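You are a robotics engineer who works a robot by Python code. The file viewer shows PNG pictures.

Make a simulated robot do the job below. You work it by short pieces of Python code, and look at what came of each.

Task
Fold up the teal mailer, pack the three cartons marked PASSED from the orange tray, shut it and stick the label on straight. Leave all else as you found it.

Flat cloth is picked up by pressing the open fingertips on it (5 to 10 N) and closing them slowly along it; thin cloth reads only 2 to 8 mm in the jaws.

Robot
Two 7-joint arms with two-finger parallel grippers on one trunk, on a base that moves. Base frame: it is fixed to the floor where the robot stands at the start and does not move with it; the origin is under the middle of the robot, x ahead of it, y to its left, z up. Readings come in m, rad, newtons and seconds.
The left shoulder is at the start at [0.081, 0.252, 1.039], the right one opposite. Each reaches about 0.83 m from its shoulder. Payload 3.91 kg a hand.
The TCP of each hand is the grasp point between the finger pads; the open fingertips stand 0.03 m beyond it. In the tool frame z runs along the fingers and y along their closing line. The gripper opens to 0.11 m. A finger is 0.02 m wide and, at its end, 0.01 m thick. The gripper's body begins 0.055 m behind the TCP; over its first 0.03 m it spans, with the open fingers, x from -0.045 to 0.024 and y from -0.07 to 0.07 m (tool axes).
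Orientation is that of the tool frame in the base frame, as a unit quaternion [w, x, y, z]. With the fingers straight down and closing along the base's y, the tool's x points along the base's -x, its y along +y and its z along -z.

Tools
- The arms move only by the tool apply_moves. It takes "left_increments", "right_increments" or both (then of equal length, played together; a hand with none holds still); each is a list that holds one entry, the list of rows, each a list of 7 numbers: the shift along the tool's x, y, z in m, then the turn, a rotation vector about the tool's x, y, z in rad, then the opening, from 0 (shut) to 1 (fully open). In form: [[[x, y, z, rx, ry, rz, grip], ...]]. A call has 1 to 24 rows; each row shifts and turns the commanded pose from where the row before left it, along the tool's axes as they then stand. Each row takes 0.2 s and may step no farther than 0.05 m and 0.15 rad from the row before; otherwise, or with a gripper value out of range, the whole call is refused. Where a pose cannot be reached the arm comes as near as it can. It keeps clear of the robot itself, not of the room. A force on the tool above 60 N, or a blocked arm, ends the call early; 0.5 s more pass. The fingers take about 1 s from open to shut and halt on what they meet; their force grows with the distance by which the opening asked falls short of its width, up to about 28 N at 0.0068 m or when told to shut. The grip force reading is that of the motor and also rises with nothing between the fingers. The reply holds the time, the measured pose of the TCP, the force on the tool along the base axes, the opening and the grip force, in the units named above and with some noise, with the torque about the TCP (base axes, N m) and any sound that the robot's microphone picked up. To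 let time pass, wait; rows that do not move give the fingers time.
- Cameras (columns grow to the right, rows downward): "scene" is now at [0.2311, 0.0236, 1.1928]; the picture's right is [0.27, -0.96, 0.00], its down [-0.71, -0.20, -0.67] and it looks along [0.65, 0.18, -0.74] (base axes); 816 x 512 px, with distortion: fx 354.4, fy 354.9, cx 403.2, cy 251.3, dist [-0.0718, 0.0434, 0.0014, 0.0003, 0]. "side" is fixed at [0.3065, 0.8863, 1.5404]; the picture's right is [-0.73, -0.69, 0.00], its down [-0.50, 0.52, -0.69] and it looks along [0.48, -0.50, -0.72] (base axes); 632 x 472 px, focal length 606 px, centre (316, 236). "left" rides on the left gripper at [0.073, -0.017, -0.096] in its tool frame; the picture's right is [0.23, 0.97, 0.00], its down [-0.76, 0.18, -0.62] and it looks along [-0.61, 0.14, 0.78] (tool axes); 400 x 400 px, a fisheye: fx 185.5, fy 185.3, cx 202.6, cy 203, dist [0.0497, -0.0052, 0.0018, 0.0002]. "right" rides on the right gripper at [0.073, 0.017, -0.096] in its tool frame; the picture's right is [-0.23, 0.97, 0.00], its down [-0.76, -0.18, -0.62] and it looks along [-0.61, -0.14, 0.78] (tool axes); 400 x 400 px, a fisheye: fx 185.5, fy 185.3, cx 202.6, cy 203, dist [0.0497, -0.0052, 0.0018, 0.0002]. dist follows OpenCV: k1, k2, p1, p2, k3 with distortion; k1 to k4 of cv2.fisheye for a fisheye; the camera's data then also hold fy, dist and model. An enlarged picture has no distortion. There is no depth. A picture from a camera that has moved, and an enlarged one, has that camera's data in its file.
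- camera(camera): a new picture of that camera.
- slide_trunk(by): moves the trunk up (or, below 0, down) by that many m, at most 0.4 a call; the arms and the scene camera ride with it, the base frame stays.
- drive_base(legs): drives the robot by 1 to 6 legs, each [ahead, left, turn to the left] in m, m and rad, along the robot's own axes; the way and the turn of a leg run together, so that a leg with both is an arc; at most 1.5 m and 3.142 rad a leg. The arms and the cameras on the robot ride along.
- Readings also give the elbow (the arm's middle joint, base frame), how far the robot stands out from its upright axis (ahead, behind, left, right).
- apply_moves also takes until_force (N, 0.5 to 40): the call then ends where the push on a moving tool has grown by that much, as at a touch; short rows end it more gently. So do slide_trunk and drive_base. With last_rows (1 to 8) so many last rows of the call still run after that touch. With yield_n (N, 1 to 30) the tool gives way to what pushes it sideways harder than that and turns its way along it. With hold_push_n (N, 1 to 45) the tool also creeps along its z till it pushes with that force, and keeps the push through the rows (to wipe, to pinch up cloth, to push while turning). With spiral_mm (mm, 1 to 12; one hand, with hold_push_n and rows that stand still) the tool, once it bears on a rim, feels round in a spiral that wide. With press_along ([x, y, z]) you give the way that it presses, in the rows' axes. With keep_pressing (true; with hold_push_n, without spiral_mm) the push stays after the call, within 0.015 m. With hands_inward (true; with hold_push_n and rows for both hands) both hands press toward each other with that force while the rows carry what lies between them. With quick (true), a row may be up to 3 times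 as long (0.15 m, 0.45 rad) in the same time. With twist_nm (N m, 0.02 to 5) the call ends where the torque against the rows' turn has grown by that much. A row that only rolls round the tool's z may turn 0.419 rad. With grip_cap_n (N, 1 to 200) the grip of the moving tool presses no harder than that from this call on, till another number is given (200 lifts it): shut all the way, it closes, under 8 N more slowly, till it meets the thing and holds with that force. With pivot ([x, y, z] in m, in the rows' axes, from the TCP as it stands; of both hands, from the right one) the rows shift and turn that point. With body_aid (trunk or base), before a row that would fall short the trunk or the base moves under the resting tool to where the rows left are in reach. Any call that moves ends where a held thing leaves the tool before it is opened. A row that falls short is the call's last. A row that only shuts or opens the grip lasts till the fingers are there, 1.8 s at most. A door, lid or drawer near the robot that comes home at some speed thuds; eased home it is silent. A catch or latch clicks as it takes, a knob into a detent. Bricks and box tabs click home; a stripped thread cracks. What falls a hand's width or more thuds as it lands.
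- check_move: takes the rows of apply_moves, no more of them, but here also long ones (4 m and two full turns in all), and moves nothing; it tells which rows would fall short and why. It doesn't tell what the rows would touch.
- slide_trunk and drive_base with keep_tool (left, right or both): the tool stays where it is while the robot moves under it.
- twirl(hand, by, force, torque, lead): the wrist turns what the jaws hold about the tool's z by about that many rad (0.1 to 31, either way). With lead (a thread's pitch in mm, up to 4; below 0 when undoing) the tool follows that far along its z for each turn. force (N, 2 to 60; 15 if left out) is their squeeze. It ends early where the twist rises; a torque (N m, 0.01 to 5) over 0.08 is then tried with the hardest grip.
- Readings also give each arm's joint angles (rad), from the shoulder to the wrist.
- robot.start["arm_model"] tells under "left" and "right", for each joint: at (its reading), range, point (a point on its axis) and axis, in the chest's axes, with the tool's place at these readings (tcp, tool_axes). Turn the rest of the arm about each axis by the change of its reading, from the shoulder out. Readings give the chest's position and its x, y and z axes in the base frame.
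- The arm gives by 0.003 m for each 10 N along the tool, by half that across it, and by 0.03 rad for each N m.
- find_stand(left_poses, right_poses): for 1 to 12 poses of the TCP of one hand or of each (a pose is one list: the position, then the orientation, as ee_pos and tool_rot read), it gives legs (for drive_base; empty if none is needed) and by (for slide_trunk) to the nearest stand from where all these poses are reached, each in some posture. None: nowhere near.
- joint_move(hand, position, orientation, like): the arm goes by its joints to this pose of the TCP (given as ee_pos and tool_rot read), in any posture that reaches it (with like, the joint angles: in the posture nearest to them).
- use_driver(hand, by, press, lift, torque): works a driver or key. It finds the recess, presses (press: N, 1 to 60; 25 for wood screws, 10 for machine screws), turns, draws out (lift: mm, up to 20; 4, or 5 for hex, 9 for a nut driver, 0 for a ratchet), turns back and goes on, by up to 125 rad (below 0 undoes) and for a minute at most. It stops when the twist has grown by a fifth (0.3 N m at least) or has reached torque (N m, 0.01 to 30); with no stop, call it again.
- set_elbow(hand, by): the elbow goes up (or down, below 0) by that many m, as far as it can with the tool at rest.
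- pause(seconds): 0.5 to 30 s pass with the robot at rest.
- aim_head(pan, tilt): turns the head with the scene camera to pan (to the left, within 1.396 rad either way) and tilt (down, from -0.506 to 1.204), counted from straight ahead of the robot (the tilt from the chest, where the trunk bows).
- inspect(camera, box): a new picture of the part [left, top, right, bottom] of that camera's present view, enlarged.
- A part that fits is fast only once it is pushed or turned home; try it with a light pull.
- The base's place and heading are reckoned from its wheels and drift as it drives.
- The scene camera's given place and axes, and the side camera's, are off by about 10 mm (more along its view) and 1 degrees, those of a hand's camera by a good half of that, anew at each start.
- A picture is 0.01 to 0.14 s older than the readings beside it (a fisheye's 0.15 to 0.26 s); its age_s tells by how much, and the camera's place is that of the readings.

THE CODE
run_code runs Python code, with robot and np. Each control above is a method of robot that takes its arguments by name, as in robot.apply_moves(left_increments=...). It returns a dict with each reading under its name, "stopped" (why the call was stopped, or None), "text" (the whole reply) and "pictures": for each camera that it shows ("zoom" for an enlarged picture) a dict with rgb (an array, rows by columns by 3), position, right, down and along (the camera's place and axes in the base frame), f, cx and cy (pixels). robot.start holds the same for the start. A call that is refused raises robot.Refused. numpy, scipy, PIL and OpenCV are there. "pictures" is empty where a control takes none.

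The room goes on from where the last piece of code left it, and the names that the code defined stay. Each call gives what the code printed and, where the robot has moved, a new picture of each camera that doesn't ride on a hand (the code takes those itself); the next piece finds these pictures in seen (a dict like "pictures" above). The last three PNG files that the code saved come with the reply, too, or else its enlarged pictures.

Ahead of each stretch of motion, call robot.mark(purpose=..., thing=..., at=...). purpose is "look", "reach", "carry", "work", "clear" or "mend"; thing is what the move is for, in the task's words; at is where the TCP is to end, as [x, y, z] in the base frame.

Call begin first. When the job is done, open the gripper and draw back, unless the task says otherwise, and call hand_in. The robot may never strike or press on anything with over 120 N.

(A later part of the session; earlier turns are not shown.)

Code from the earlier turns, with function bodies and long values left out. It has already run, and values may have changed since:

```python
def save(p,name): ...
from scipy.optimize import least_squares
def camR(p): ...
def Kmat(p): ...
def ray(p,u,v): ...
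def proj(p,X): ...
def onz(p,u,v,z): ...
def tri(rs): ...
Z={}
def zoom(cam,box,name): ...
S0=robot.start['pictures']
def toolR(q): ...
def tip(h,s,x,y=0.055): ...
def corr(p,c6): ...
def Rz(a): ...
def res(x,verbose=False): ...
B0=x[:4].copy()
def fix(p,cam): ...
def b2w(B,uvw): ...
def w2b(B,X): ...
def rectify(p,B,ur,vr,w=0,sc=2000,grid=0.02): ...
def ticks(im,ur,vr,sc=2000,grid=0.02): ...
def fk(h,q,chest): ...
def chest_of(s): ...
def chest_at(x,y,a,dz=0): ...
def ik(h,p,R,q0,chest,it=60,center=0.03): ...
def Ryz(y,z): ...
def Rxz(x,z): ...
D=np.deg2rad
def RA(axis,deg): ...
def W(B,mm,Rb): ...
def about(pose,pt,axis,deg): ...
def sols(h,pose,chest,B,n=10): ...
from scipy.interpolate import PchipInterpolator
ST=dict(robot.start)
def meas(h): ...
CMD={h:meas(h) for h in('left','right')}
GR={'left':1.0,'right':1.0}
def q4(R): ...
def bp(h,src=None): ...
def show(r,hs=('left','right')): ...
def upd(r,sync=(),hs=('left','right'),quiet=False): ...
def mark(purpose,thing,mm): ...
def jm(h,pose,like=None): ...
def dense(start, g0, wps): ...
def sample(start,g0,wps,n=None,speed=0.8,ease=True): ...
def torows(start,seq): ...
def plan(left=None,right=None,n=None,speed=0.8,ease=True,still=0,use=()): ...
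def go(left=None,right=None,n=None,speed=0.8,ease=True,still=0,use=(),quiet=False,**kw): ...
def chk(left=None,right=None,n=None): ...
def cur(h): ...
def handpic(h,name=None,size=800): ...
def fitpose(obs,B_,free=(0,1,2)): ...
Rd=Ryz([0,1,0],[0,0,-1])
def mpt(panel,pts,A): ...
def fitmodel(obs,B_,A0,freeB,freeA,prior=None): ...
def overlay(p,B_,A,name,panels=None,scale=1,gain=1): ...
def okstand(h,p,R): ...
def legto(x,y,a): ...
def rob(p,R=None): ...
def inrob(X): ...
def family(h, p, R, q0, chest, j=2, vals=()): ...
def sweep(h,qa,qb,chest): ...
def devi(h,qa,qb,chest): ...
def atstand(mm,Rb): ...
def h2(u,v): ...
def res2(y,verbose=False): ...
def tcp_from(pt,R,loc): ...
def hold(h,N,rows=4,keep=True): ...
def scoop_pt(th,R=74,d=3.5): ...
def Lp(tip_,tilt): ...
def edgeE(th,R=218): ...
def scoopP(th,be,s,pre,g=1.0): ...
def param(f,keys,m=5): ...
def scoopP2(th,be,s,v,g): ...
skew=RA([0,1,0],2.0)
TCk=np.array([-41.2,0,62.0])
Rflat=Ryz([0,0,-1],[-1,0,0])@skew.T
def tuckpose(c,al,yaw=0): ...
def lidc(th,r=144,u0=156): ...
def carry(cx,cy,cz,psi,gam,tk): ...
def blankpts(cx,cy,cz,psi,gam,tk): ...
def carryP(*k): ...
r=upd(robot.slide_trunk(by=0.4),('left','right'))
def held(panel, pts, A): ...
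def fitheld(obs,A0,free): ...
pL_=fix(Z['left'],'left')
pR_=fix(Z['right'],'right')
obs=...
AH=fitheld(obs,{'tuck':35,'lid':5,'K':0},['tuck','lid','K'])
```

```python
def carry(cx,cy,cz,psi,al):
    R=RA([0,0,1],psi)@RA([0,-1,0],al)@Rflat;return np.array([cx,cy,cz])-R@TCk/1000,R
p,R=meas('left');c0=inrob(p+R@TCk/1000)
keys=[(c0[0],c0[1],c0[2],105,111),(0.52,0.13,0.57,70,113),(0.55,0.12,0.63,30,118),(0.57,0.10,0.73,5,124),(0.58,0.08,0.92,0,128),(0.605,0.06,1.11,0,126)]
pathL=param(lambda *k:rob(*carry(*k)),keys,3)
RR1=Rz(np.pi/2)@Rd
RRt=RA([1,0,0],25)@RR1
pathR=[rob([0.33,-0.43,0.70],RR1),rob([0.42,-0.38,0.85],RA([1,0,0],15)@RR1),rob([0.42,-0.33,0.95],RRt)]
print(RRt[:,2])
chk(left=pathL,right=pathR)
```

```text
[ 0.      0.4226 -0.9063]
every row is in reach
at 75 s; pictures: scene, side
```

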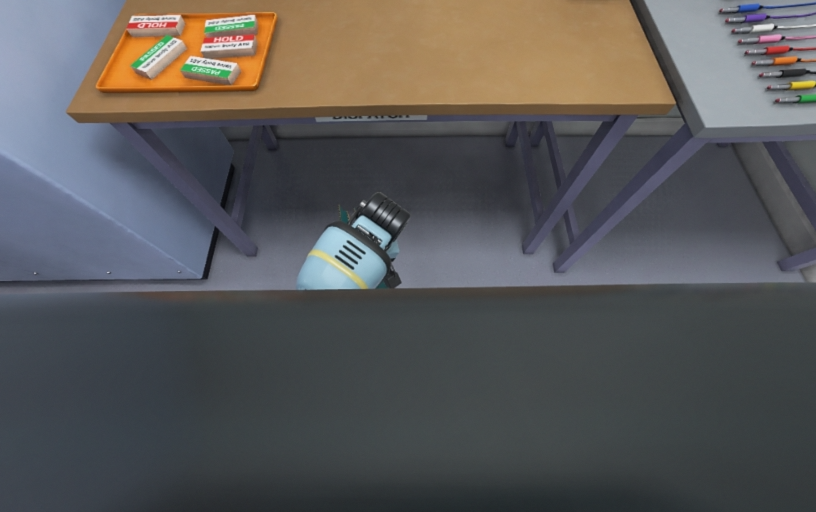

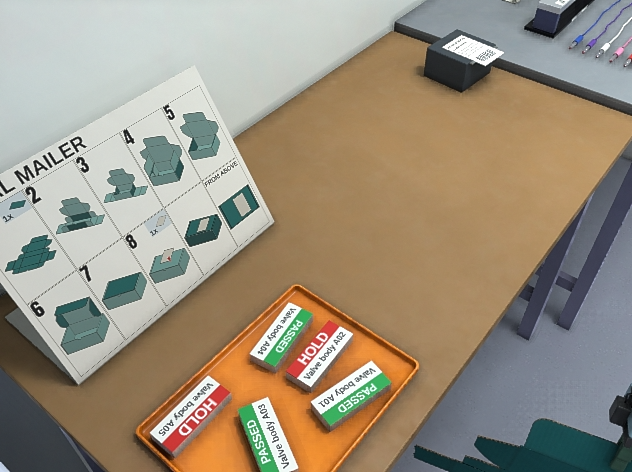

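```python
mark('mend','teal mailer, back onto the table',pathL[-1][0])
r=go(left=pathL,right=pathR,speed=0.75)
r=upd(robot.aim_head(pan=0.0,tilt=0.78),quiet=True)
print(inrob(r['left_elbow']),inrob(r['right_elbow']),r['stands out'])
handpic('left');handpic('right')
```

```text
rows 32 t 82.2 stopped: None
  left uvw [  16.9  269.2 1154.1] z [-0.28 -0.52 -0.81] y [-0.34 -0.73  0.59] F [ 0.54 -0.66 -1.8 ] M [-0.007 -0.031 -0.01 ] w 0.0021 gf 28.2 q [ 2.    0.4  -0.97  1.76  1.   -1.9  -0.5 ]
  right uvw [-314.9  585.   947. ] z [ 0.39 -0.18 -0.9 ] y [0.42 0.91 0.  ] F [ 0.97  0.47 -0.8 ] M [-0.005 -0.009 -0.02 ] w 0.0497 gf 0.2 q [ 1.16  1.22 -0.58  2.02  1.74 -1.55 -0.9 ]
  >> left joints allow a turn about the tool's z of: [2.618, -3.491] | right joints allow a turn about the tool's z of: [3.84, -2.094]
[0.3778 0.3532 1.1399] [ 0.1603 -0.564   1.055 ] [0.599, 0.291, 0.433, 0.636]
at 83 s; pictures: scene, side, left.png, right.png
```

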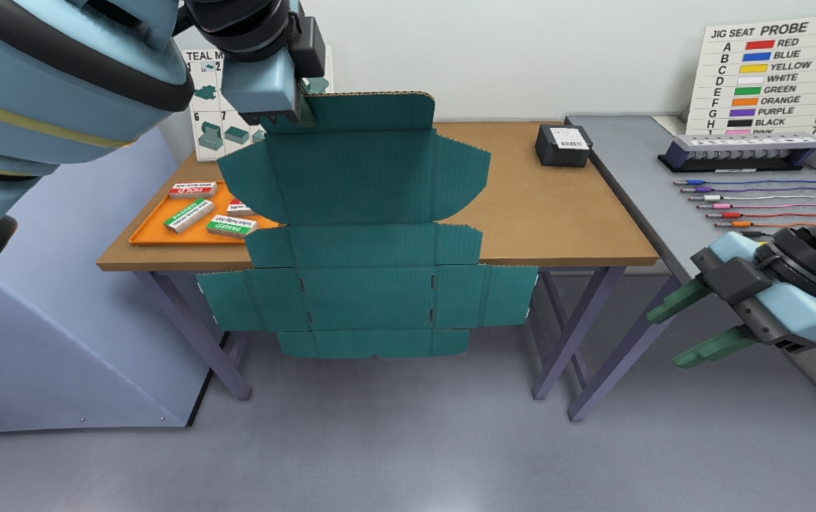

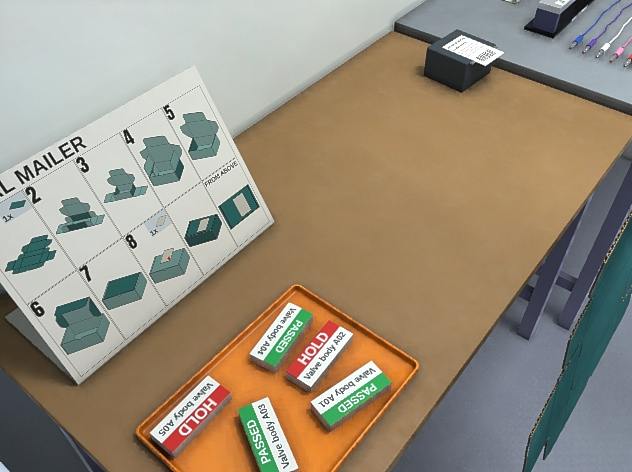

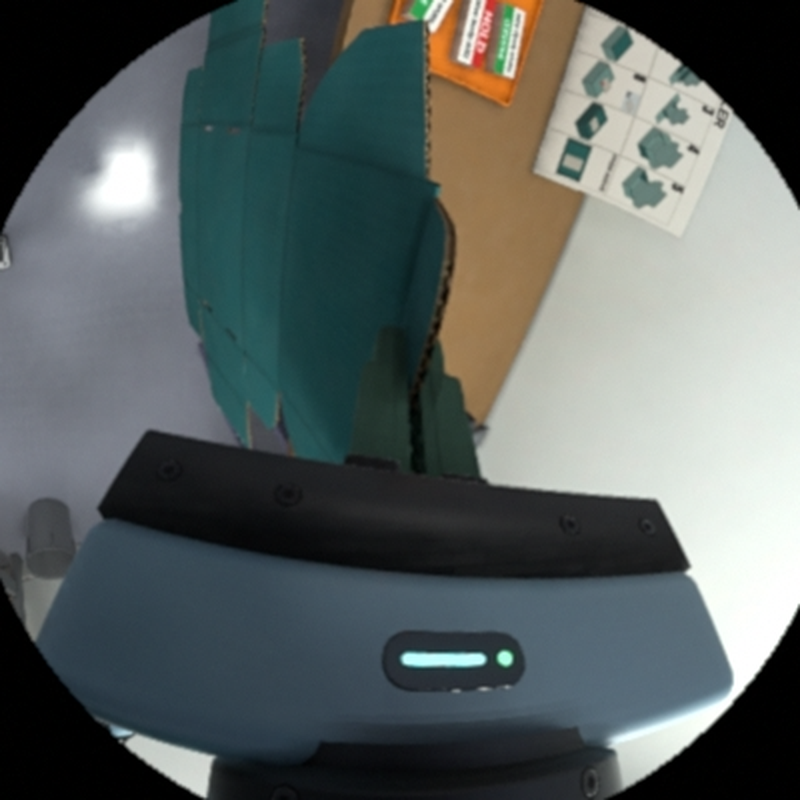

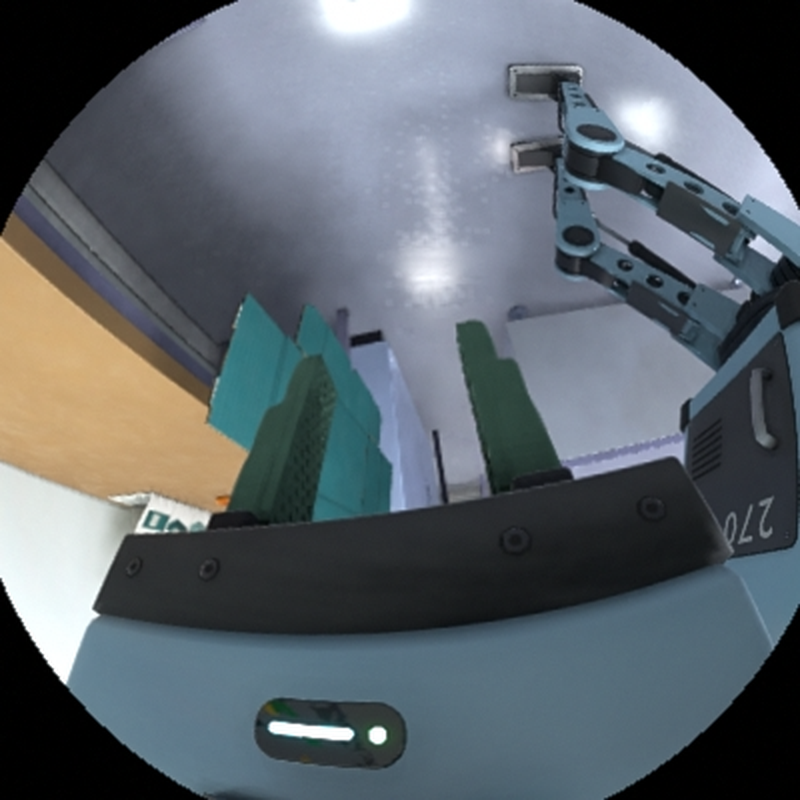

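```python
sc=fix(seen['scene'],'scene')
pL_=fix(Z['left'],'left')
obs=[(pL_,'dL',(268,176.5),h2(425,22)),(pL_,'dL',(218,176.3),h2(364,29)),(pL_,'lid',(157,105.5),h2(300,140)),(pL_,'lid',(300,105),h2(438,184)),(pL_,'eKL',(138,182),h2(303,39)),(pL_,'base',(39,109.3),h2(235,131)),(pL_,'base',(-39,109.3),h2(208,129)),(pL_,'iR',(68,-282.6),h2(249,447)),
(sc,'iL',(68,282.6),(196,275)),(sc,'iL',(-68,282.6),(221,330)),(sc,'iR',(68,-282.6),(538,267)),(sc,'iR',(-68,-282.6),(527,323)),(sc,'dR',(268,-176.5),(490,152)),(sc,'dL',(268,176.5),(218,160)),(sc,'lid',(300,-105),(436,129)),(sc,'base',(39,-109.3),(433,282)),(sc,'base',(-39,-109.3),(433,315))]
AH=fitheld(obs,{'tuck':35,'lid':5,'K':0},['tuck','lid','K'])
for pn,m in [('lid',(300,0)),('lid',(156,0)),('base',(74,0)),('base',(-74,0)),('F',(-155,0)),('iL',(0,283)),('iR',(0,-283))]: print(pn,m,inrob(held(pn,m,AH)[0]))
zoom('scene',[80,170,220,280],'a');zoom('scene',[520,110,680,275],'b')
S0c=fix(S0['scene'],'scene');print('start: table FR',onz(S0c,771,346,0.777))
```

```text
{'tuck': 35.5, 'lid': 11.2, 'K': -1.7} [-1. -2. -0.  1. -0.  3. -3.  2. -0. -0. -1.  0. -1.  0.  1.  4. -1. -2.  1. -1.  1. -1. -3.  1.  1. -1. -4. -1. -1. -1. -1. -0. -2.  0.  0.  0. -0.]
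lid (300, 0) [0.6042 0.061  1.1089]
lid (156, 0) [0.6057 0.0606 0.9649]
base (74, 0) [0.5907 0.0604 0.8845]
base (-74, 0) [0.5678 0.06   0.7383]
F (-155, 0) [0.5553 0.0597 0.6583]
iL (0, 283) [0.5786 0.3432 0.8107]
iR (0, -283) [ 0.5799 -0.2228  0.8122]
start: table FR [ 0.5497 -0.3687  0.777 ]
at 83 s; pictures: a.png, b.png
```

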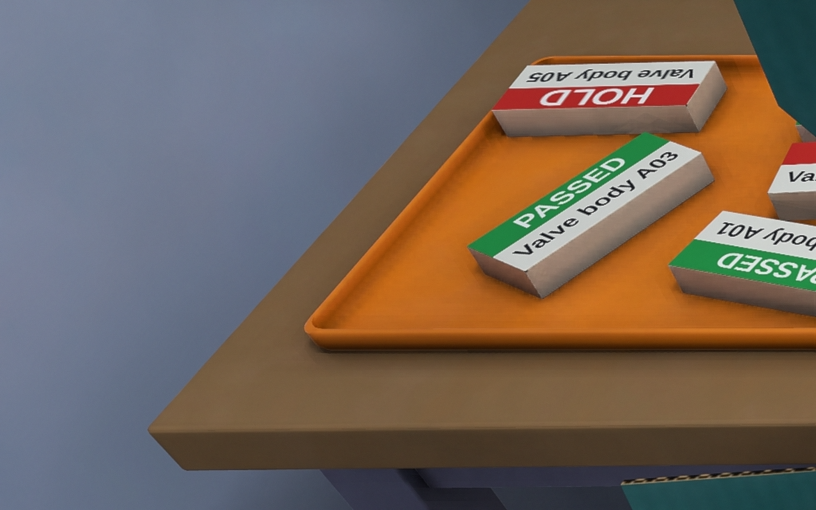

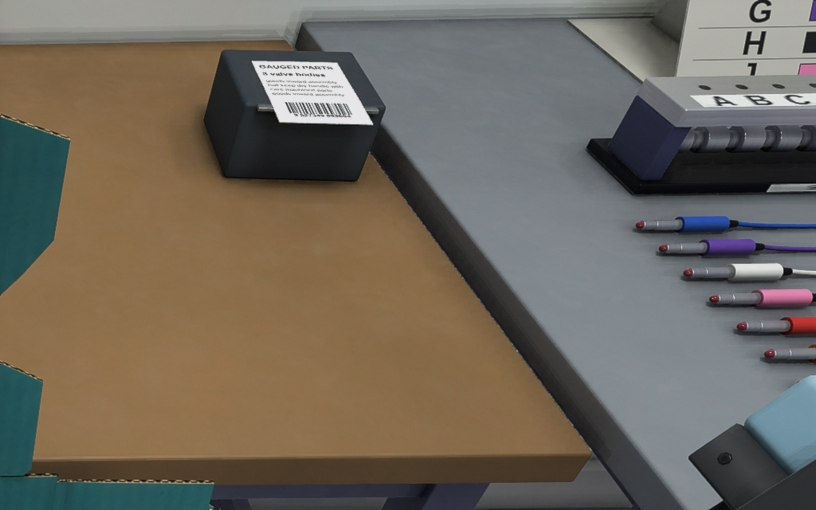

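```python
TZ=0.777
FLc=onz(fix(Z['a'],'scene'),149,429,TZ);FRc=onz(fix(Z['b'],'scene'),591,454,TZ);E2=onz(fix(Z['b'],'scene'),40,459,TZ);E1=onz(fix(Z['a'],'scene'),810,428,TZ)
print(FLc,E1,E2,FRc,np.linalg.norm(FLc-FRc),np.arctan2(-(FLc-FRc)[0],(FLc-FRc)[1]))
print([w2b(B0,X) for X in(FLc,E1,E2,FRc)])
print(w2b(B0,held('base',(0,0),AH)[0]),ST['robot x, y, heading'])
```

```text
[0.4444 0.8314 0.777 ] [0.4686 0.5216 0.777 ] [0.5186 0.0097 0.777 ] [ 0.5514 -0.3609  0.777 ] 1.1970129277414245 0.08943909753048396
[array([-0.0992,  0.6983, -0.0039]), array([-0.1017,  0.3875, -0.0039]), array([-0.0958, -0.1268, -0.0039]), array([-0.095 , -0.4987, -0.0039])]
[-0.2292  0.0939  0.0305] [-0.2037, 0.1009, 0.099]
at 83 s; pictures: none, as the robot has not moved
```

```python
B=np.r_[b2w(B0,[0,-0.030,0])[:2],0.088,0.780]
S1=b2w(B,[-0.591,-0.040,0])
mark('mend','teal mailer, back onto the table',[90,41,365])
r=upd(robot.drive_base(legs=[legto(S1[0],S1[1],0.088)]),('left','right'))
print(w2b(B,[r['robot x, y, heading'][0],r['robot x, y, heading'][1],0.78]),r['robot x, y, heading'])
def chain(gam,th,phi,uc=-98):
    K=np.array([-98,0,-1.5])+(74-uc)*np.array([np.cos(D(gam)),0,np.sin(D(gam))])
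    e=lambda a:np.array([np.cos(D(a)),0,np.sin(D(a))])
    return K,K+82*e(gam+th)+144*e(gam+th+phi)
K_,c_=chain(45,0,24)
RP=RA([0,-1,0],10)@Rd
print(RP[:,2],c_)
def Rtip(gam,ub,v,off=0,g=1.0):
    X=np.array([-98,v,0])+(ub+98)*np.array([np.cos(D(gam)),0,np.sin(D(gam))])+[0,0,off];return (X-RP@np.array([-10,0,30]),RP,g)
pathL=[tuckpose(c_,125)]
pathR=[([-110,-300,200],RA([0,0,1],45)@RP,0.8),Rtip(45,40,-212,30)]
chk(left=pathL,right=pathR)
```

```text
t 85.5 stopped: None
  left uvw [-22.   65.2 377.3] z [ 0.58 -0.04 -0.81] y [0.81 0.   0.58] F [-0.1   0.01 -0.1 ] M [ 0.075  0.054 -0.06 ] w 0.0021 gf 28.3 q [ 2.    0.4  -0.96  1.75  1.   -1.9  -0.5 ]
  right uvw [-171.3 -370.6  169.8] z [-0.    0.42 -0.91] y [-1. -0.  0.] F [ 0.13  0.29 -0.1 ] M [-0.01   0.001  0.03 ] w 0.0497 gf 0.2 q [ 1.16  1.22 -0.58  2.02  1.74 -1.55 -0.9 ]
[-0.5962 -0.0406  0.    ] [0.0154, 0.0215, 0.084]
[ 0.1736  0.     -0.9848] [133.2101   0.     312.5407]
every row is in reach
at 86 s; pictures: scene, side
```

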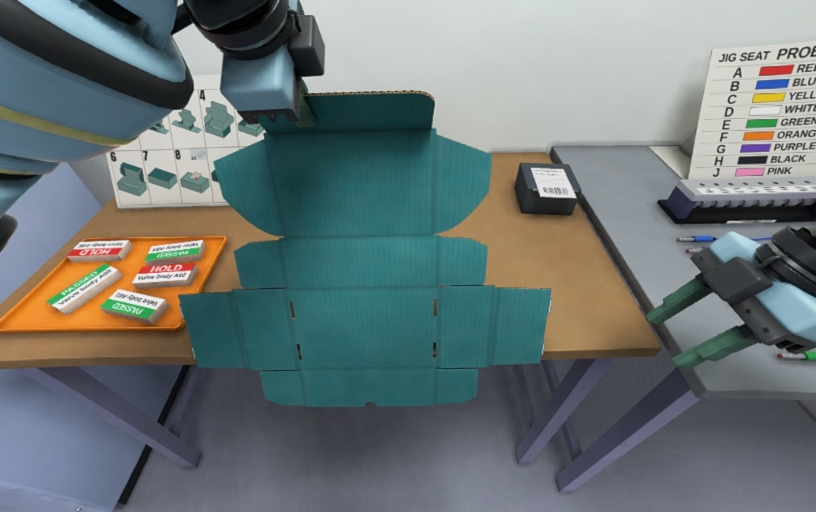

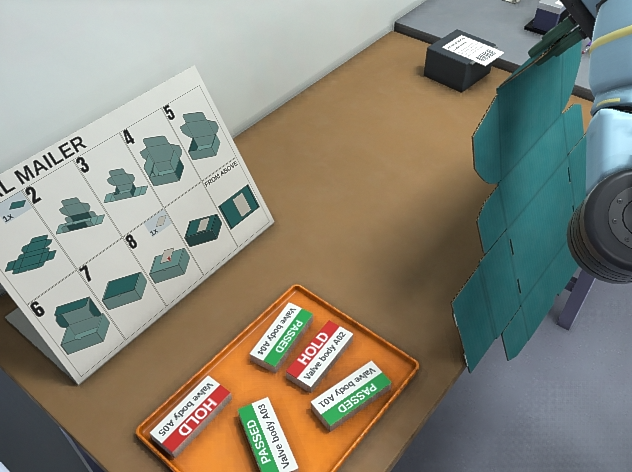

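```python
r=go(left=pathL,right=pathR,speed=0.7,still=2)
handpic('left');handpic('right')
```

```text
rows 22 t 90.0 stopped: None
  left uvw [ 96.9  44.2 362.9] z [ 0.58 -0.03 -0.81] y [ 0.81 -0.    0.58] F [-0.19  0.12 -1.4 ] M [ 0.037  0.077 -0.01 ] w 0.0021 gf 28.4 q [ 2.09  0.22 -1.11  1.18  0.97 -1.59 -0.76]
  right uvw [ -15.4 -211.5  156.4] z [ 0.17  0.   -0.98] y [-0.  1. -0.] F [0.12 0.19 0.4 ] M [-0.011 -0.009  0.03 ] w 0.1073 gf 0.0 q [ 1.65  0.5  -1.05  1.59  1.08 -1.78  0.9 ]
  >> left joints allow a turn about the tool's z of: [2.269, -4.363] | right joints allow a turn about the tool's z of: [2.269, -4.014]
at 90 s; pictures: scene, side, left.png, right.png
```

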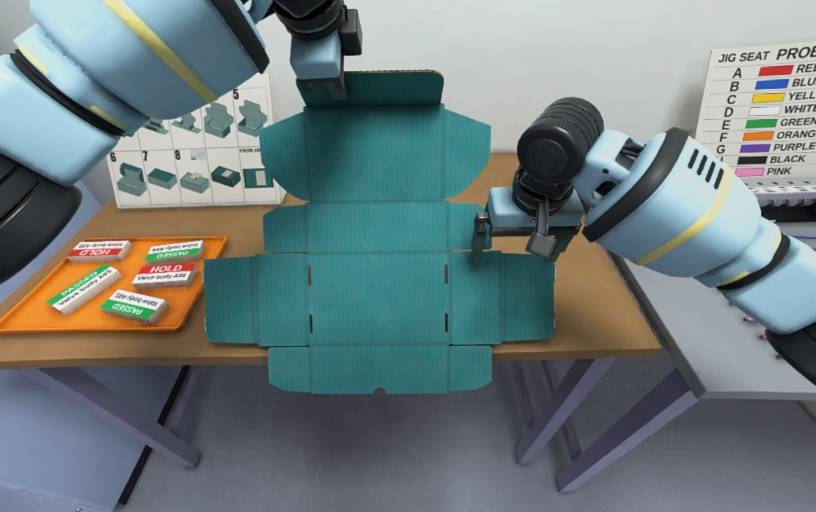

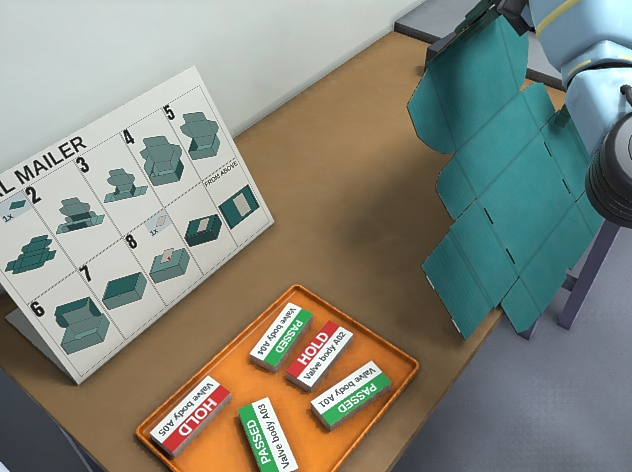

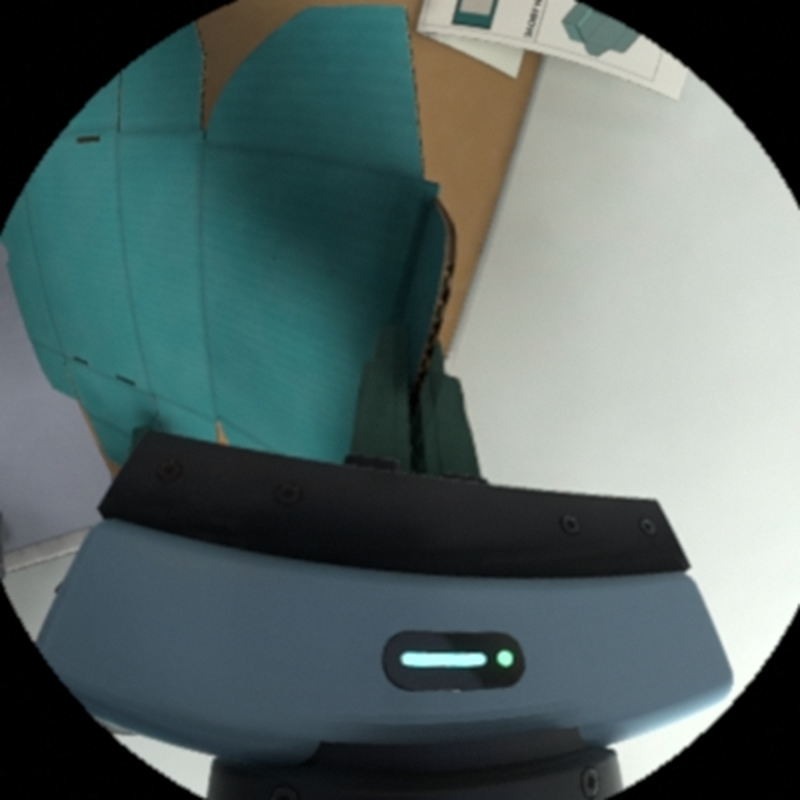

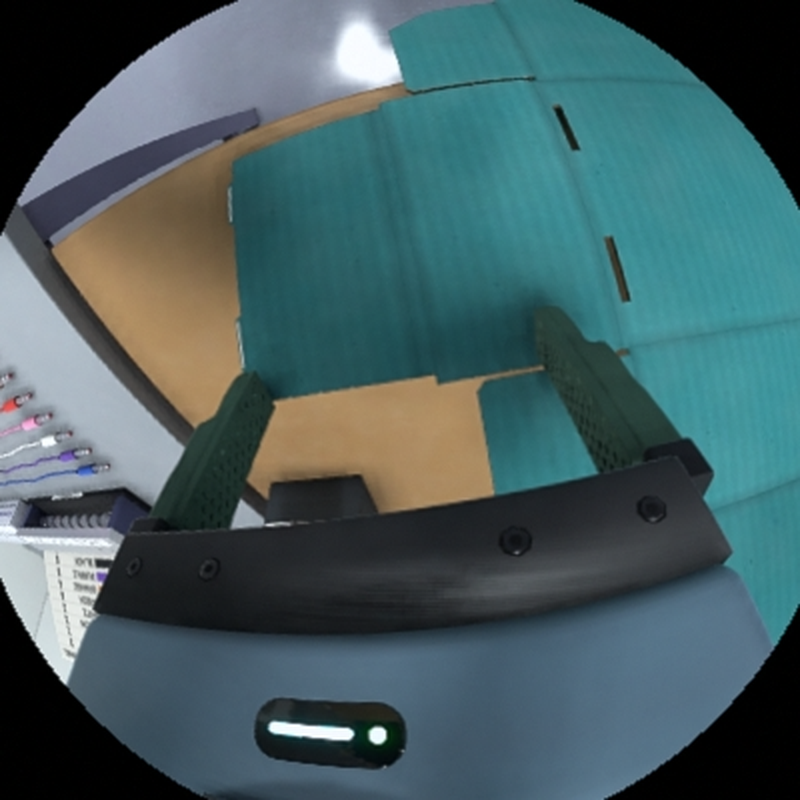

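```python
sc=fix(seen['scene'],'scene');pL_=fix(Z['left'],'left');pR_=fix(Z['right'],'right')
obs=[(pL_,'dL',(268,176.5),h2(407,7)),(pL_,'dL',(218,176.3),h2(307,8)),(pL_,'lid',(157,105.5),h2(205,142)),(pL_,'base',(39,109.3),h2(88,139)),(pL_,'base',(39,-109.3),h2(125,379)),(pL_,'base',(-39,-109.3),h2(80,360)),(pL_,'lid',(157,-105.5),h2(218,421)),
(pR_,'base',(39,-109.3),h2(618,269)),(pR_,'base',(-39,-109.3),h2(567,128)),(pR_,'iR',(-68,-282.6),h2(233,161)),(pR_,'oR',(75,-197.5),h2(438,383)),(pR_,'oR',(-75,-197.5),h2(380,104)),(pR_,'base',(75.9,-113.5),h2(628,352)),(pR_,'base',(-75.9,-113.5),h2(534,78)),
(sc,'iL',(68,282.6),(205,259)),(sc,'iL',(-68,282.6),(208,344)),(sc,'iR',(-68,-282.6),(553,338)),(sc,'dR',(268,-176.5),(490,125)),(sc,'lid',(300,-105),(443,105)),(sc,'base',(39,109.3),(309.5,275.5)),(sc,'base',(-39,109.3),(311,323)),(sc,'base',(39,-109.3),(446.5,274)),(sc,'base',(-39,-109.3),(446,321))]
AH=fitheld(obs,{'tuck':55,'lid':25,'K':0},['tuck','lid','K'])
for pn,m in [('lid',(300,0)),('lid',(156,0)),('base',(74,0)),('base',(-74,0)),('F',(-155,0)),('iL',(0,283)),('iR',(0,-283))]: print(pn,m,w2b(B,held(pn,m,AH)[0])*1000)
for m,uv in [((39,-109.3),(618,269)),((-68,-282.6),(233,161))]: pass
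print('edge',[w2b(B,onz(pR_,*h2(u,v),TZ))*1000 for u,v in[(404,85),(258,122),(52,247)]],[w2b(B,onz(sc,u,v,TZ))*1000 for u,v in[(0,362),(265,357),(500,353),(661,349)]])
```

```text
{'tuck': 63.6, 'lid': 12.0, 'K': 2.7} [-2. -3. -2. -2. -1. -0. -1. -0.  0.  1. -1.  1.  0. -2. -0.  1.  0.  0.  0.  1.  1.  2.  0.  0.  0.  1.  1.  0. -1. -0. -1. -2. -0. -0. -0. -0. -1. -2. -1.
 -0. -1.  0. -1. -1. -0.  1.  0. -0.  0.]
lid (300, 0) [130.8123   0.9481 314.1676]
lid (156, 0) [ 62.7946   1.1309 187.2441]
base (74, 0) [ 10.0448   1.2009 124.9305]
base (-74, 0) [-90.6971   1.3136  16.5098]
F (-155, 0) [-145.8329    1.3753  -42.8286]
iL (0, 283) [-40.6143 284.2565  71.282 ]
iR (0, -283) [ -40.0381 -281.742    70.1582]
edge [array([ -98.1462, -181.2497,   -3.    ]), array([-102.8595, -266.6775,   -3.    ]), array([ -99.553 , -466.6181,   -3.    ])] [array([-102.8715,  630.1881,   -3.    ]), array([-101.2936,  189.1074,   -3.    ]), array([ -98.7307, -197.3256,   -3.    ]), array([ -98.1667, -466.3476,   -3.    ])]
at 90 s; pictures: none, as the robot has not moved
```

```python
ev=lambda a:np.array([np.cos(D(a)),0,np.sin(D(a))])
def Kpt(gam): return np.array([-100,1,-3])+167*ev(gam)+1.5*ev(gam+90)
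def Lph1(gam,ab,phi,al): return tuckpose(Kpt(gam)+82*ev(ab)+144*ev(ab+phi),al)
def Rph1(gam,off):
    X=np.array([-100,-211,-3])+133*ev(gam)+3*ev(gam+90)+[0,0,off+max(0,20*np.sin(D(10-gam)))];return (X-RP@np.array([-10,0,30]),RP,1.0)
print(Lph1(47,49.5,12,125)[0],cur('left')[0],Rph1(47,30)[0],cur('right')[0])
K1=[(47,49.5,12,125,30),(46.5,49.5,12,125,2),(36,50,19,126,0),(22,53,24,128,0),(10,57,26,130,0),(0,60,27,131,1.5)]
pathL=param(lambda g,ab,ph,al,off:Lph1(g,ab,ph,al),K1,3);pathR=param(lambda g,ab,ph,al,off:Rph1(g,off),K1,3)
def gosync(fl,fr,keys,n,**kw):
    # both hands on one common clock
    K=np.array(keys,float);ip=PchipInterpolator(np.arange(len(K)),K);wt=np.ones(n);wt[0]=0.6;wt[-1]=0.4;wt[-2]=0.8
    T=np.minimum(np.cumsum(wt)/wt.sum()*(len(K)-1),len(K)-1);still=kw.pop('still',0);check=kw.pop('check',False);RW={};SQ={}
    for h,f in(('left',fl),('right',fr)):
        if f is None: continue
        sq=[]
        for t in T:
            o=f(*ip(t));p,R=W(B,o[0],o[1]);sq.append((p,R,o[2] if len(o)>2 else GR[h]))
        sq+=[sq[-1]]*still;SQ[h]=sq;RW[h]=torows(CMD[h],sq)
    mx=max(max(np.linalg.norm(r[:3])/0.05,np.linalg.norm(r[3:6])/0.15) for h in RW for r in RW[h])
    N=n+still
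    if check:
        idx=np.unique(np.linspace(0,N-1,min(N,24)).round().astype(int))
        print('step',round(mx,2),robot.check_move(**{h+'_increments':[torows(CMD[h],[SQ[h][i] for i in idx])] for h in RW})['text']);return
    assert mx<1,mx
    m=int(np.ceil(N/np.ceil(N/24)))
    for i in range(0,N,m):
        r=robot.apply_moves(**{h+'_increments':[RW[h][i:i+m]] for h in RW},**kw);upd(r,quiet=True)
        for h in RW: e=SQ[h][min(i+m,N)-1];CMD[h]=(e[0],e[1]);GR[h]=float(np.clip(e[2],0,1))
        if r['stopped']:
            for h in RW: CMD[h]=meas(h)
            break
    show(r,tuple(RW));return r
fl=lambda g,ab,ph,al,off:Lph1(g,ab,ph,al);fr=lambda g,ab,ph,al,off:Rph1(g,off)
gosync(fl,fr,K1,16,check=True)
mark('work','back wall of the teal mailer',Rph1(0,0)[0])
r=gosync(fl,fr,K1,16,still=2)
handpic('left');handpic('right')
```

```text
[100.0469  44.3387 358.6407] [ 98.4948  43.3387 362.1194] [ -26.5458 -211.      154.1238] [ -15.4768 -212.      155.3885]
step 0.29 every row is in reach
t 94.5 stopped: None
  left uvw [ 75.5  43.4 259.3] z [ 0.66 -0.04 -0.75] y [0.75 0.   0.66] F [ 1.71  0.05 -0.2 ] M [ 0.017 -0.032  0.21 ] w 0.0021 gf 28.0 q [ 1.88  0.36 -1.2   1.5   0.78 -1.47 -0.56]
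  right uvw [  18.5 -209.5   35.3] z [ 0.17  0.   -0.99] y [-0.  1.  0.] F [-0.57  0.35  1.6 ] M [ 0.02  -0.002  0.02 ] w 0.1102 gf 0.1 q [ 1.51  0.42 -1.11  1.32  0.94 -1.53  0.77]
  >> left joints allow a turn about the tool's z of: [2.618, -4.363] | right joints allow a turn about the tool's z of: [2.967, -3.84]
at 94 s; pictures: scene, side, left.png, right.png
```

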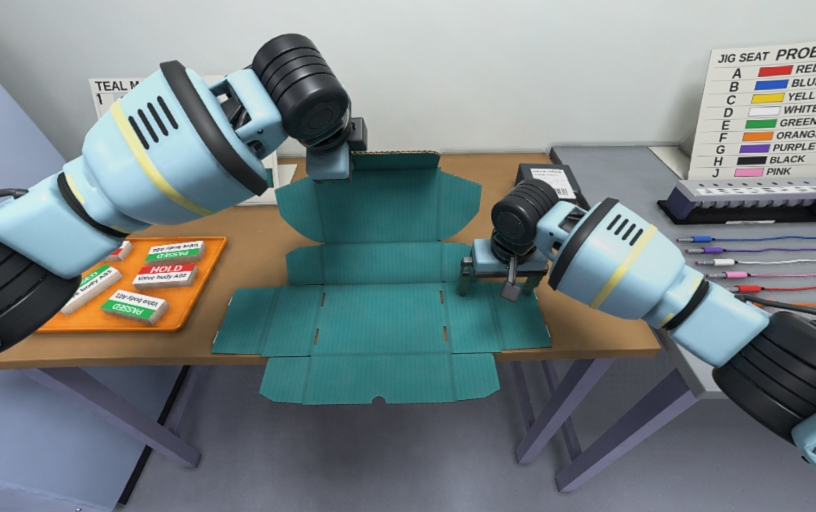

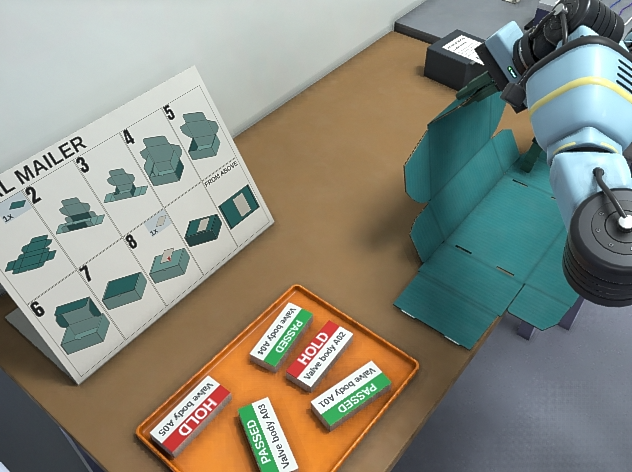

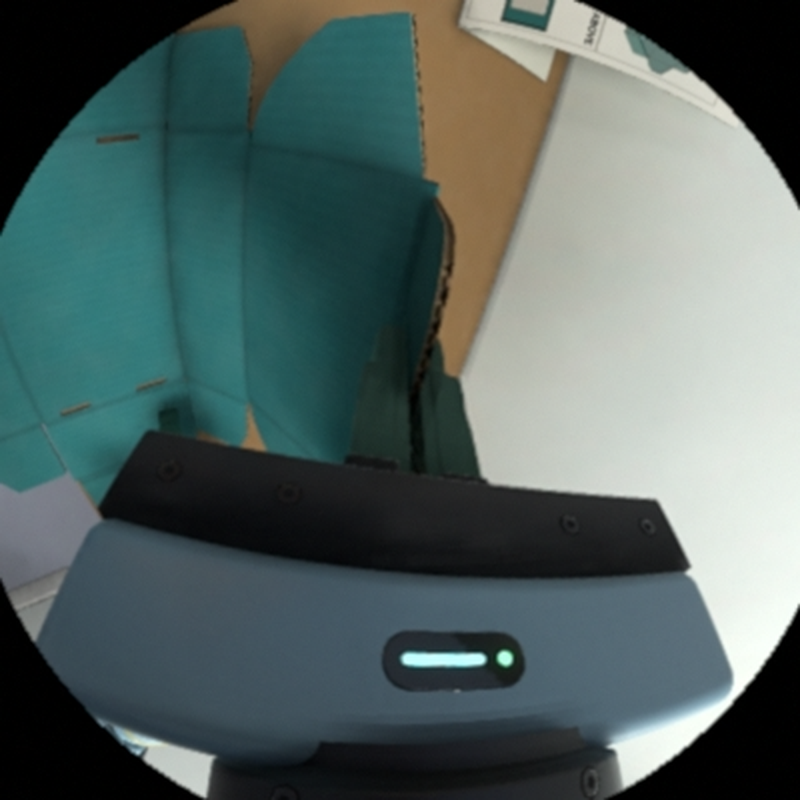

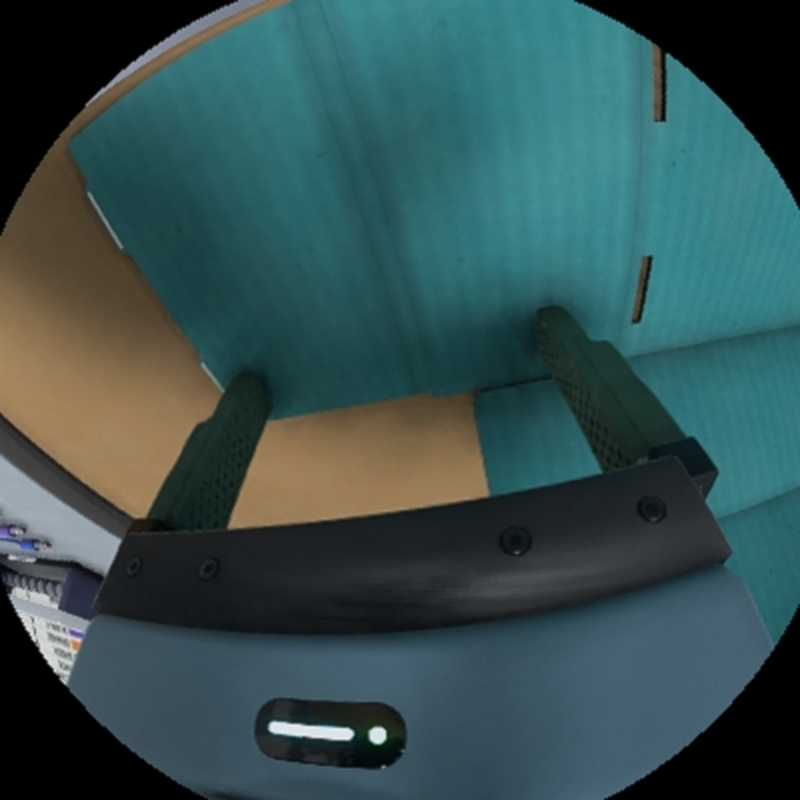

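```python
r=hold('right',5,rows=4,keep=False)
p0=cur('right')[0]
g1=0.14
r=go(right=[(p0+[0,-55*(1-g1)+0.5,-0.8],RP,g1)],n=8,ease=False,still=1)
r=hold('right',22,rows=4)
show(r,('left',))
handpic('right');zoom('scene',[200,200,580,420],'a')
```

```text
t 95.8 stopped: None
  right uvw [  19.1 -208.7   33.5] z [ 0.17  0.   -0.99] y [-0.  1.  0.] F [-1.48 -0.87  4.  ] M [0.007 0.08  0.07 ] w 0.1102 gf 0.0 q [ 1.51  0.41 -1.11  1.32  0.93 -1.53  0.77]
  >> right joints allow a turn about the tool's z of: [2.967, -3.84]
rows 9 t 97.8 stopped: None
  right uvw [  20.  -254.9   33.7] z [ 0.17  0.   -0.99] y [0. 1. 0.] F [-0.47  2.65  7.2 ] M [ 0.016  0.069 -0.01 ] w 0.0152 gf 0.0 q [ 1.49  0.51 -1.08  1.35  0.96 -1.51  0.7 ]
  >> right joints allow a turn about the tool's z of: [3.142, -3.84]
t 98.8 stopped: None
  right uvw [  20.1 -255.    33.3] z [ 0.17  0.   -0.99] y [0. 1. 0.] F [-6.64 -0.22 21.5 ] M [0.031 0.349 0.02 ] w 0.0155 gf 0.0 q [ 1.49  0.5  -1.08  1.34  0.96 -1.51  0.7 ]
  >> right joints allow a turn about the tool's z of: [3.142, -3.84]
t 98.8 stopped: None
  left uvw [ 73.1  43.5 259.8] z [ 0.66 -0.04 -0.75] y [0.75 0.   0.66] F [-0.56 -1.76 -1.4 ] M [-0.346  0.061  0.19 ] w 0.0022 gf 28.4 q [ 1.87  0.36 -1.2   1.5   0.79 -1.47 -0.55]
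  >> right joints allow a turn about the tool's z of: [3.142, -3.84]
at 99 s; pictures: scene, side, right.png, a.png
```

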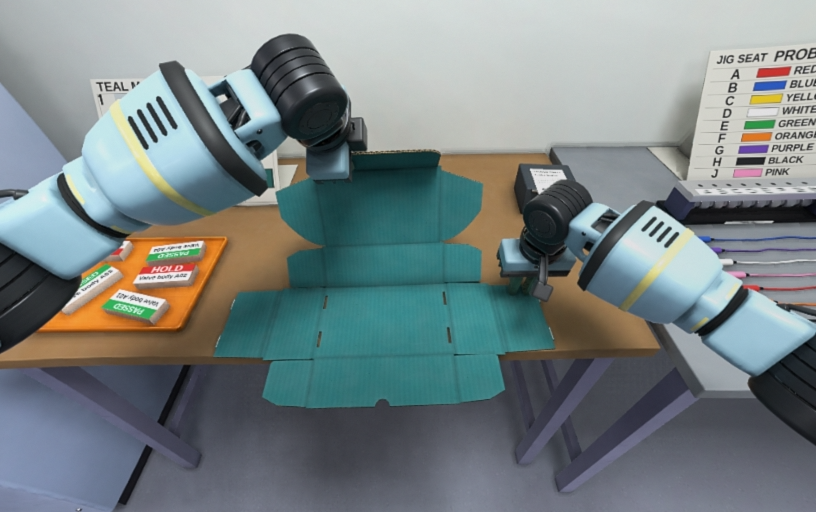

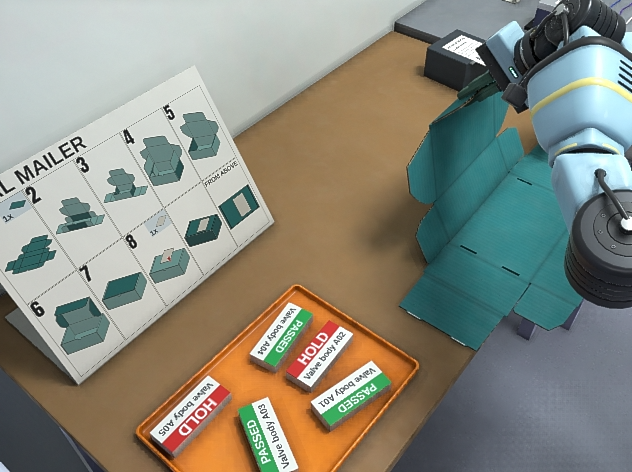

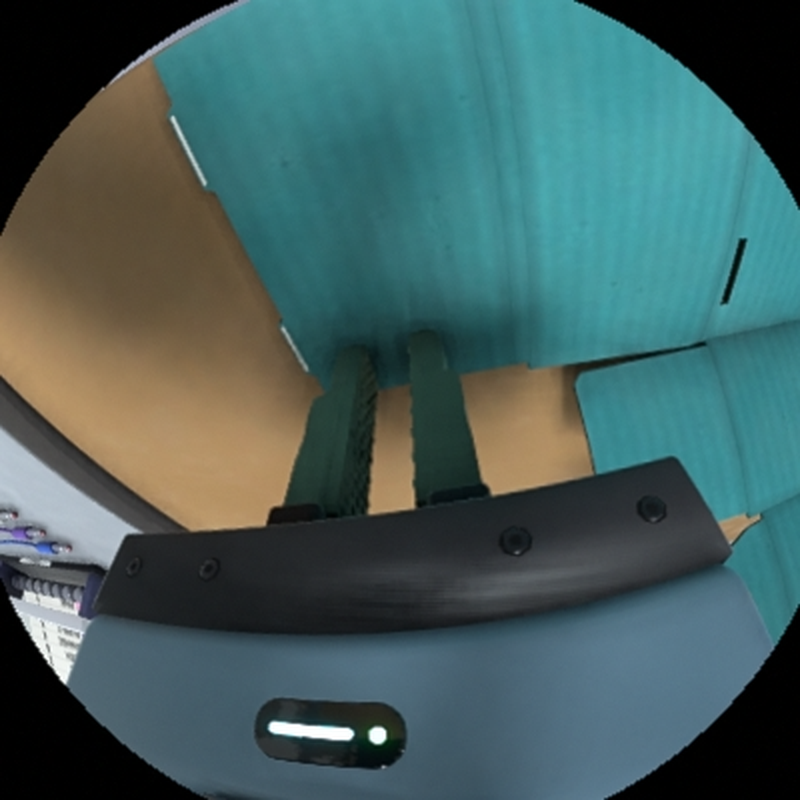

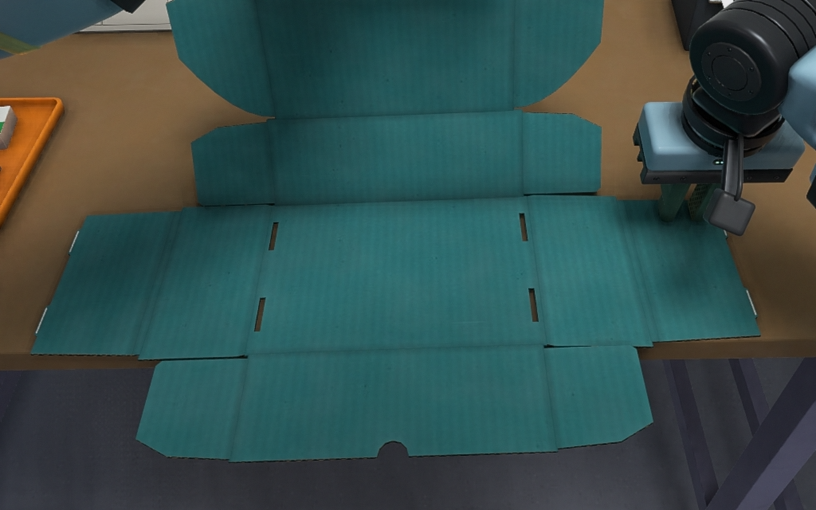

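```python
pa=fix(Z['a'],'scene');pR_=fix(Z['right'],'right')
obs=[(pa,'iL',(68,282.6),(86,215)),(pa,'iL',(-68,282.6),(31,354)),(pa,'iR',(-68,-282.6),(760,335)),(pa,'oL',(-75,197.5),(138,359)),(pa,'oR',(-75,-197.5),(653,346)),(pa,'oR',(75,-197.5),(617,196)),(pa,'oL',(75,197.5),(183,208)),
(pa,'base',(39,109.3),(273.5,236)),(pa,'base',(-39,109.3),(259.5,314.5)),(pa,'base',(39,-109.3),(523.5,227)),(pa,'base',(-39,-109.3),(533.5,305)),(pa,'base',(-75.9,113.5),(247,357)),(pa,'base',(-75.9,-113.5),(545,347)),
(pa,'F',(-155,113),(229,461)),(pa,'F',(-155,-113),(557,451)),(pa,'eFL',(-137.5,182),(136,437)),(pa,'eFR',(-137.5,-182),(653,421)),
(pa,'lid',(157,105.5),(274,118)),(pa,'lid',(157,-105.5),(514,110)),(pa,'eKL',(138,182),(191,143)),(pa,'eKR',(138,-182),(601,126)),(pa,'dL',(218,176.3),(179,58)),(pa,'dR',(218,-176.3),(601,42)),
(pR_,'iR',(-68,-282.6),h2(155,62)),(pR_,'oR',(75,-197.5),h2(528,367)),(pR_,'base',(39,-109.3),h2(735,271)),(pR_,'base',(75.9,-113.5),h2(706,344)),(pR_,'lid',(157,-105.5),h2(761,515))]
B1,A1=fitmodel(obs,B,{'K':60,'lid':25},(0,1,2,3),['K','lid','roll','pitch','oR','oL'],prior=10)
print(w2b(B,B1[[0,1,3]])*1000,np.rad2deg(B1[2]-B[2]))
p,R=meas('left');print('tuck crease by hand',w2b(B1,p+R@TCk/1000)*1000,'by picture',mpt('lid',(300,0,-1.4),A1), Rz(B1[2]).T@R@skew@[1,0,0])
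for m in [(300,-100),(300,0),(300,100)]: print(m,(R.T@(b2w(B1,mpt('lid',m+(-1.4,),A1)/1000)[0]-p)*1000).round(1))
```

```text
B [0.5741 0.1054 0.1017 0.785 ] {'K': 60.3, 'lid': 16.3, 'roll': -0.9, 'pitch': 0.4, 'oR': -3.1, 'oL': 0.5} sd [0.    0.    0.001 0.    0.738 1.68  0.142 0.186 0.365 0.377] res [[1, 1], [-1, -1], [1, 1], [0, -1], [1, -2], [-1, 0], [0, 0], [0, 0], [0, -1], [0, 0], [0, 0], [0, -1], [0, -1], [-1, 0], [1, 0], [0, 2], [0, 1], [1, 1], [0, 0], [0, -1], [0, 1], [1, 1], [-1, 1], [2, -1], [2, 2], [0, 1], [-1, 0], [1, -1]]
[-32.3291  -6.0767   4.9616] 0.7842836121975488
tuck crease by hand [145.2735   3.9596 209.5822] by picture [[149.7357   3.3441 208.7176]] [ 0.0142  0.9999 -0.0071]
(300, -100) [-141.5    4.5   69.4]
(300, 0) [-41.6   2.8  65.6]
(300, 100) [58.3  1.1 61.9]
at 99 s; pictures: none, as the robot has not moved
```

```python
B=np.r_[B1[:3],0.782]
TCk=np.array([-41.6,1.5,64.0])
def Lph2(th,ph,al,v=3.5): return tuckpose(np.array([74,v,-0.5])+82*ev(th)+144*ev(th+ph),al)
print(Lph2(57,23,131)[0],cur('left')[0],bp('left')[0])
K2=[(57,23,131,3.5),(75,27,128,3),(100,27,135,2.5),(125,26,156,2),(148,23,178,2),(164,17,186,2)]
gosync(Lph2,None,K2,22,check=True)
for k in K2: 
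    p,R=Lph2(*k);print(k,p.round(),inrob(b2w(B,(p-190*R[:,2])/1000)))
```

```text
[101.524   47.3082 256.2755] [108.8378  48.9302 256.9951] [106.0561  48.1785 257.8   ]
step 0.71 every row is in reach
(57, 23, 131, 3.5) [102.  47. 256.] [0.5395 0.0905 1.1816]
(75, 27, 128, 3) [ 26.  47. 268.] [0.4713 0.0888 1.1995]
(100, 27, 135, 2.5) [-72.  46. 238.] [0.3561 0.0862 1.1547]
(125, 26, 156, 2) [-157.   46.  161.] [0.2324 0.0835 1.0198]
(148, 23, 178, 2) [-200.   46.   66.] [0.1725 0.0825 0.8548]
(164, 17, 186, 2) [-211.   46.   12.] [0.1629 0.0823 0.7737]
at 99 s; pictures: scene, side
```

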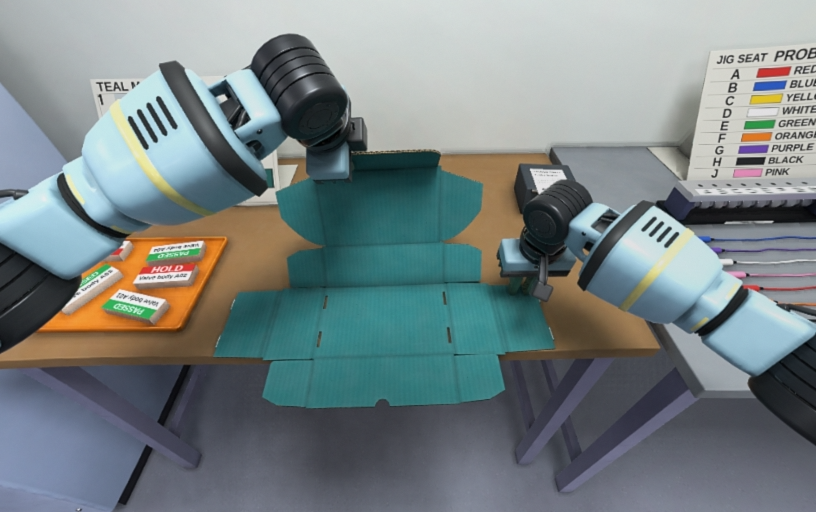

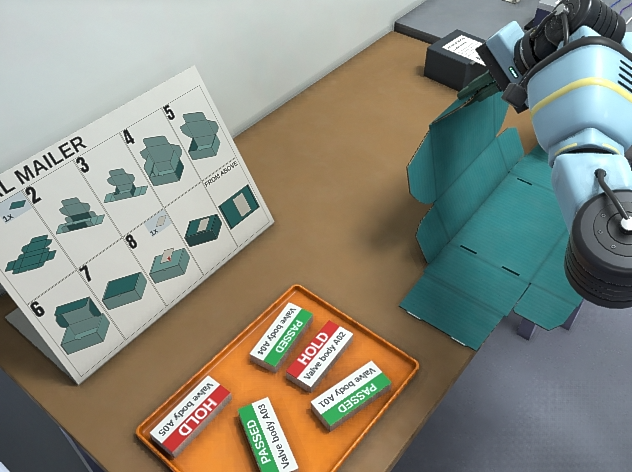

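```python
K2[0]=(56,22,131,4.5)
mark('work','back wall of the teal mailer',Lph2(*K2[-1])[0])
r=gosync(Lph2,None,K2,22,still=2)
show(r,('right',))
handpic('left');handpic('right');zoom('side',[380,170,632,400],'a')
```

```text
t 103.8 stopped: None
  left uvw [-205.8   41.8   17.5] z [ 0.99 -0.04  0.11] y [-0.11  0.    0.99] F [ 14.56 -12.95   3.7 ] M [ 0.088 -0.22   0.29 ] w 0.0021 gf 28.3 q [ 0.93  0.48 -1.78  1.94 -1.3  -1.7   0.16]
  >> left joints allow a turn about the tool's z of: [3.142, -2.793]
t 103.8 stopped: None
  right uvw [  48.6 -246.5   31.2] z [ 0.17  0.01 -0.99] y [0.01 1.   0.01] F [-8.8   7.33 21.2 ] M [ 0.111  0.401 -0.05 ] w 0.0152 gf 0.1 q [ 1.49  0.5  -1.08  1.34  0.96 -1.52  0.7 ]
  >> left joints allow a turn about the tool's z of: [3.142, -2.793]
at 105 s; pictures: scene, side, left.png, right.png, a.png
```

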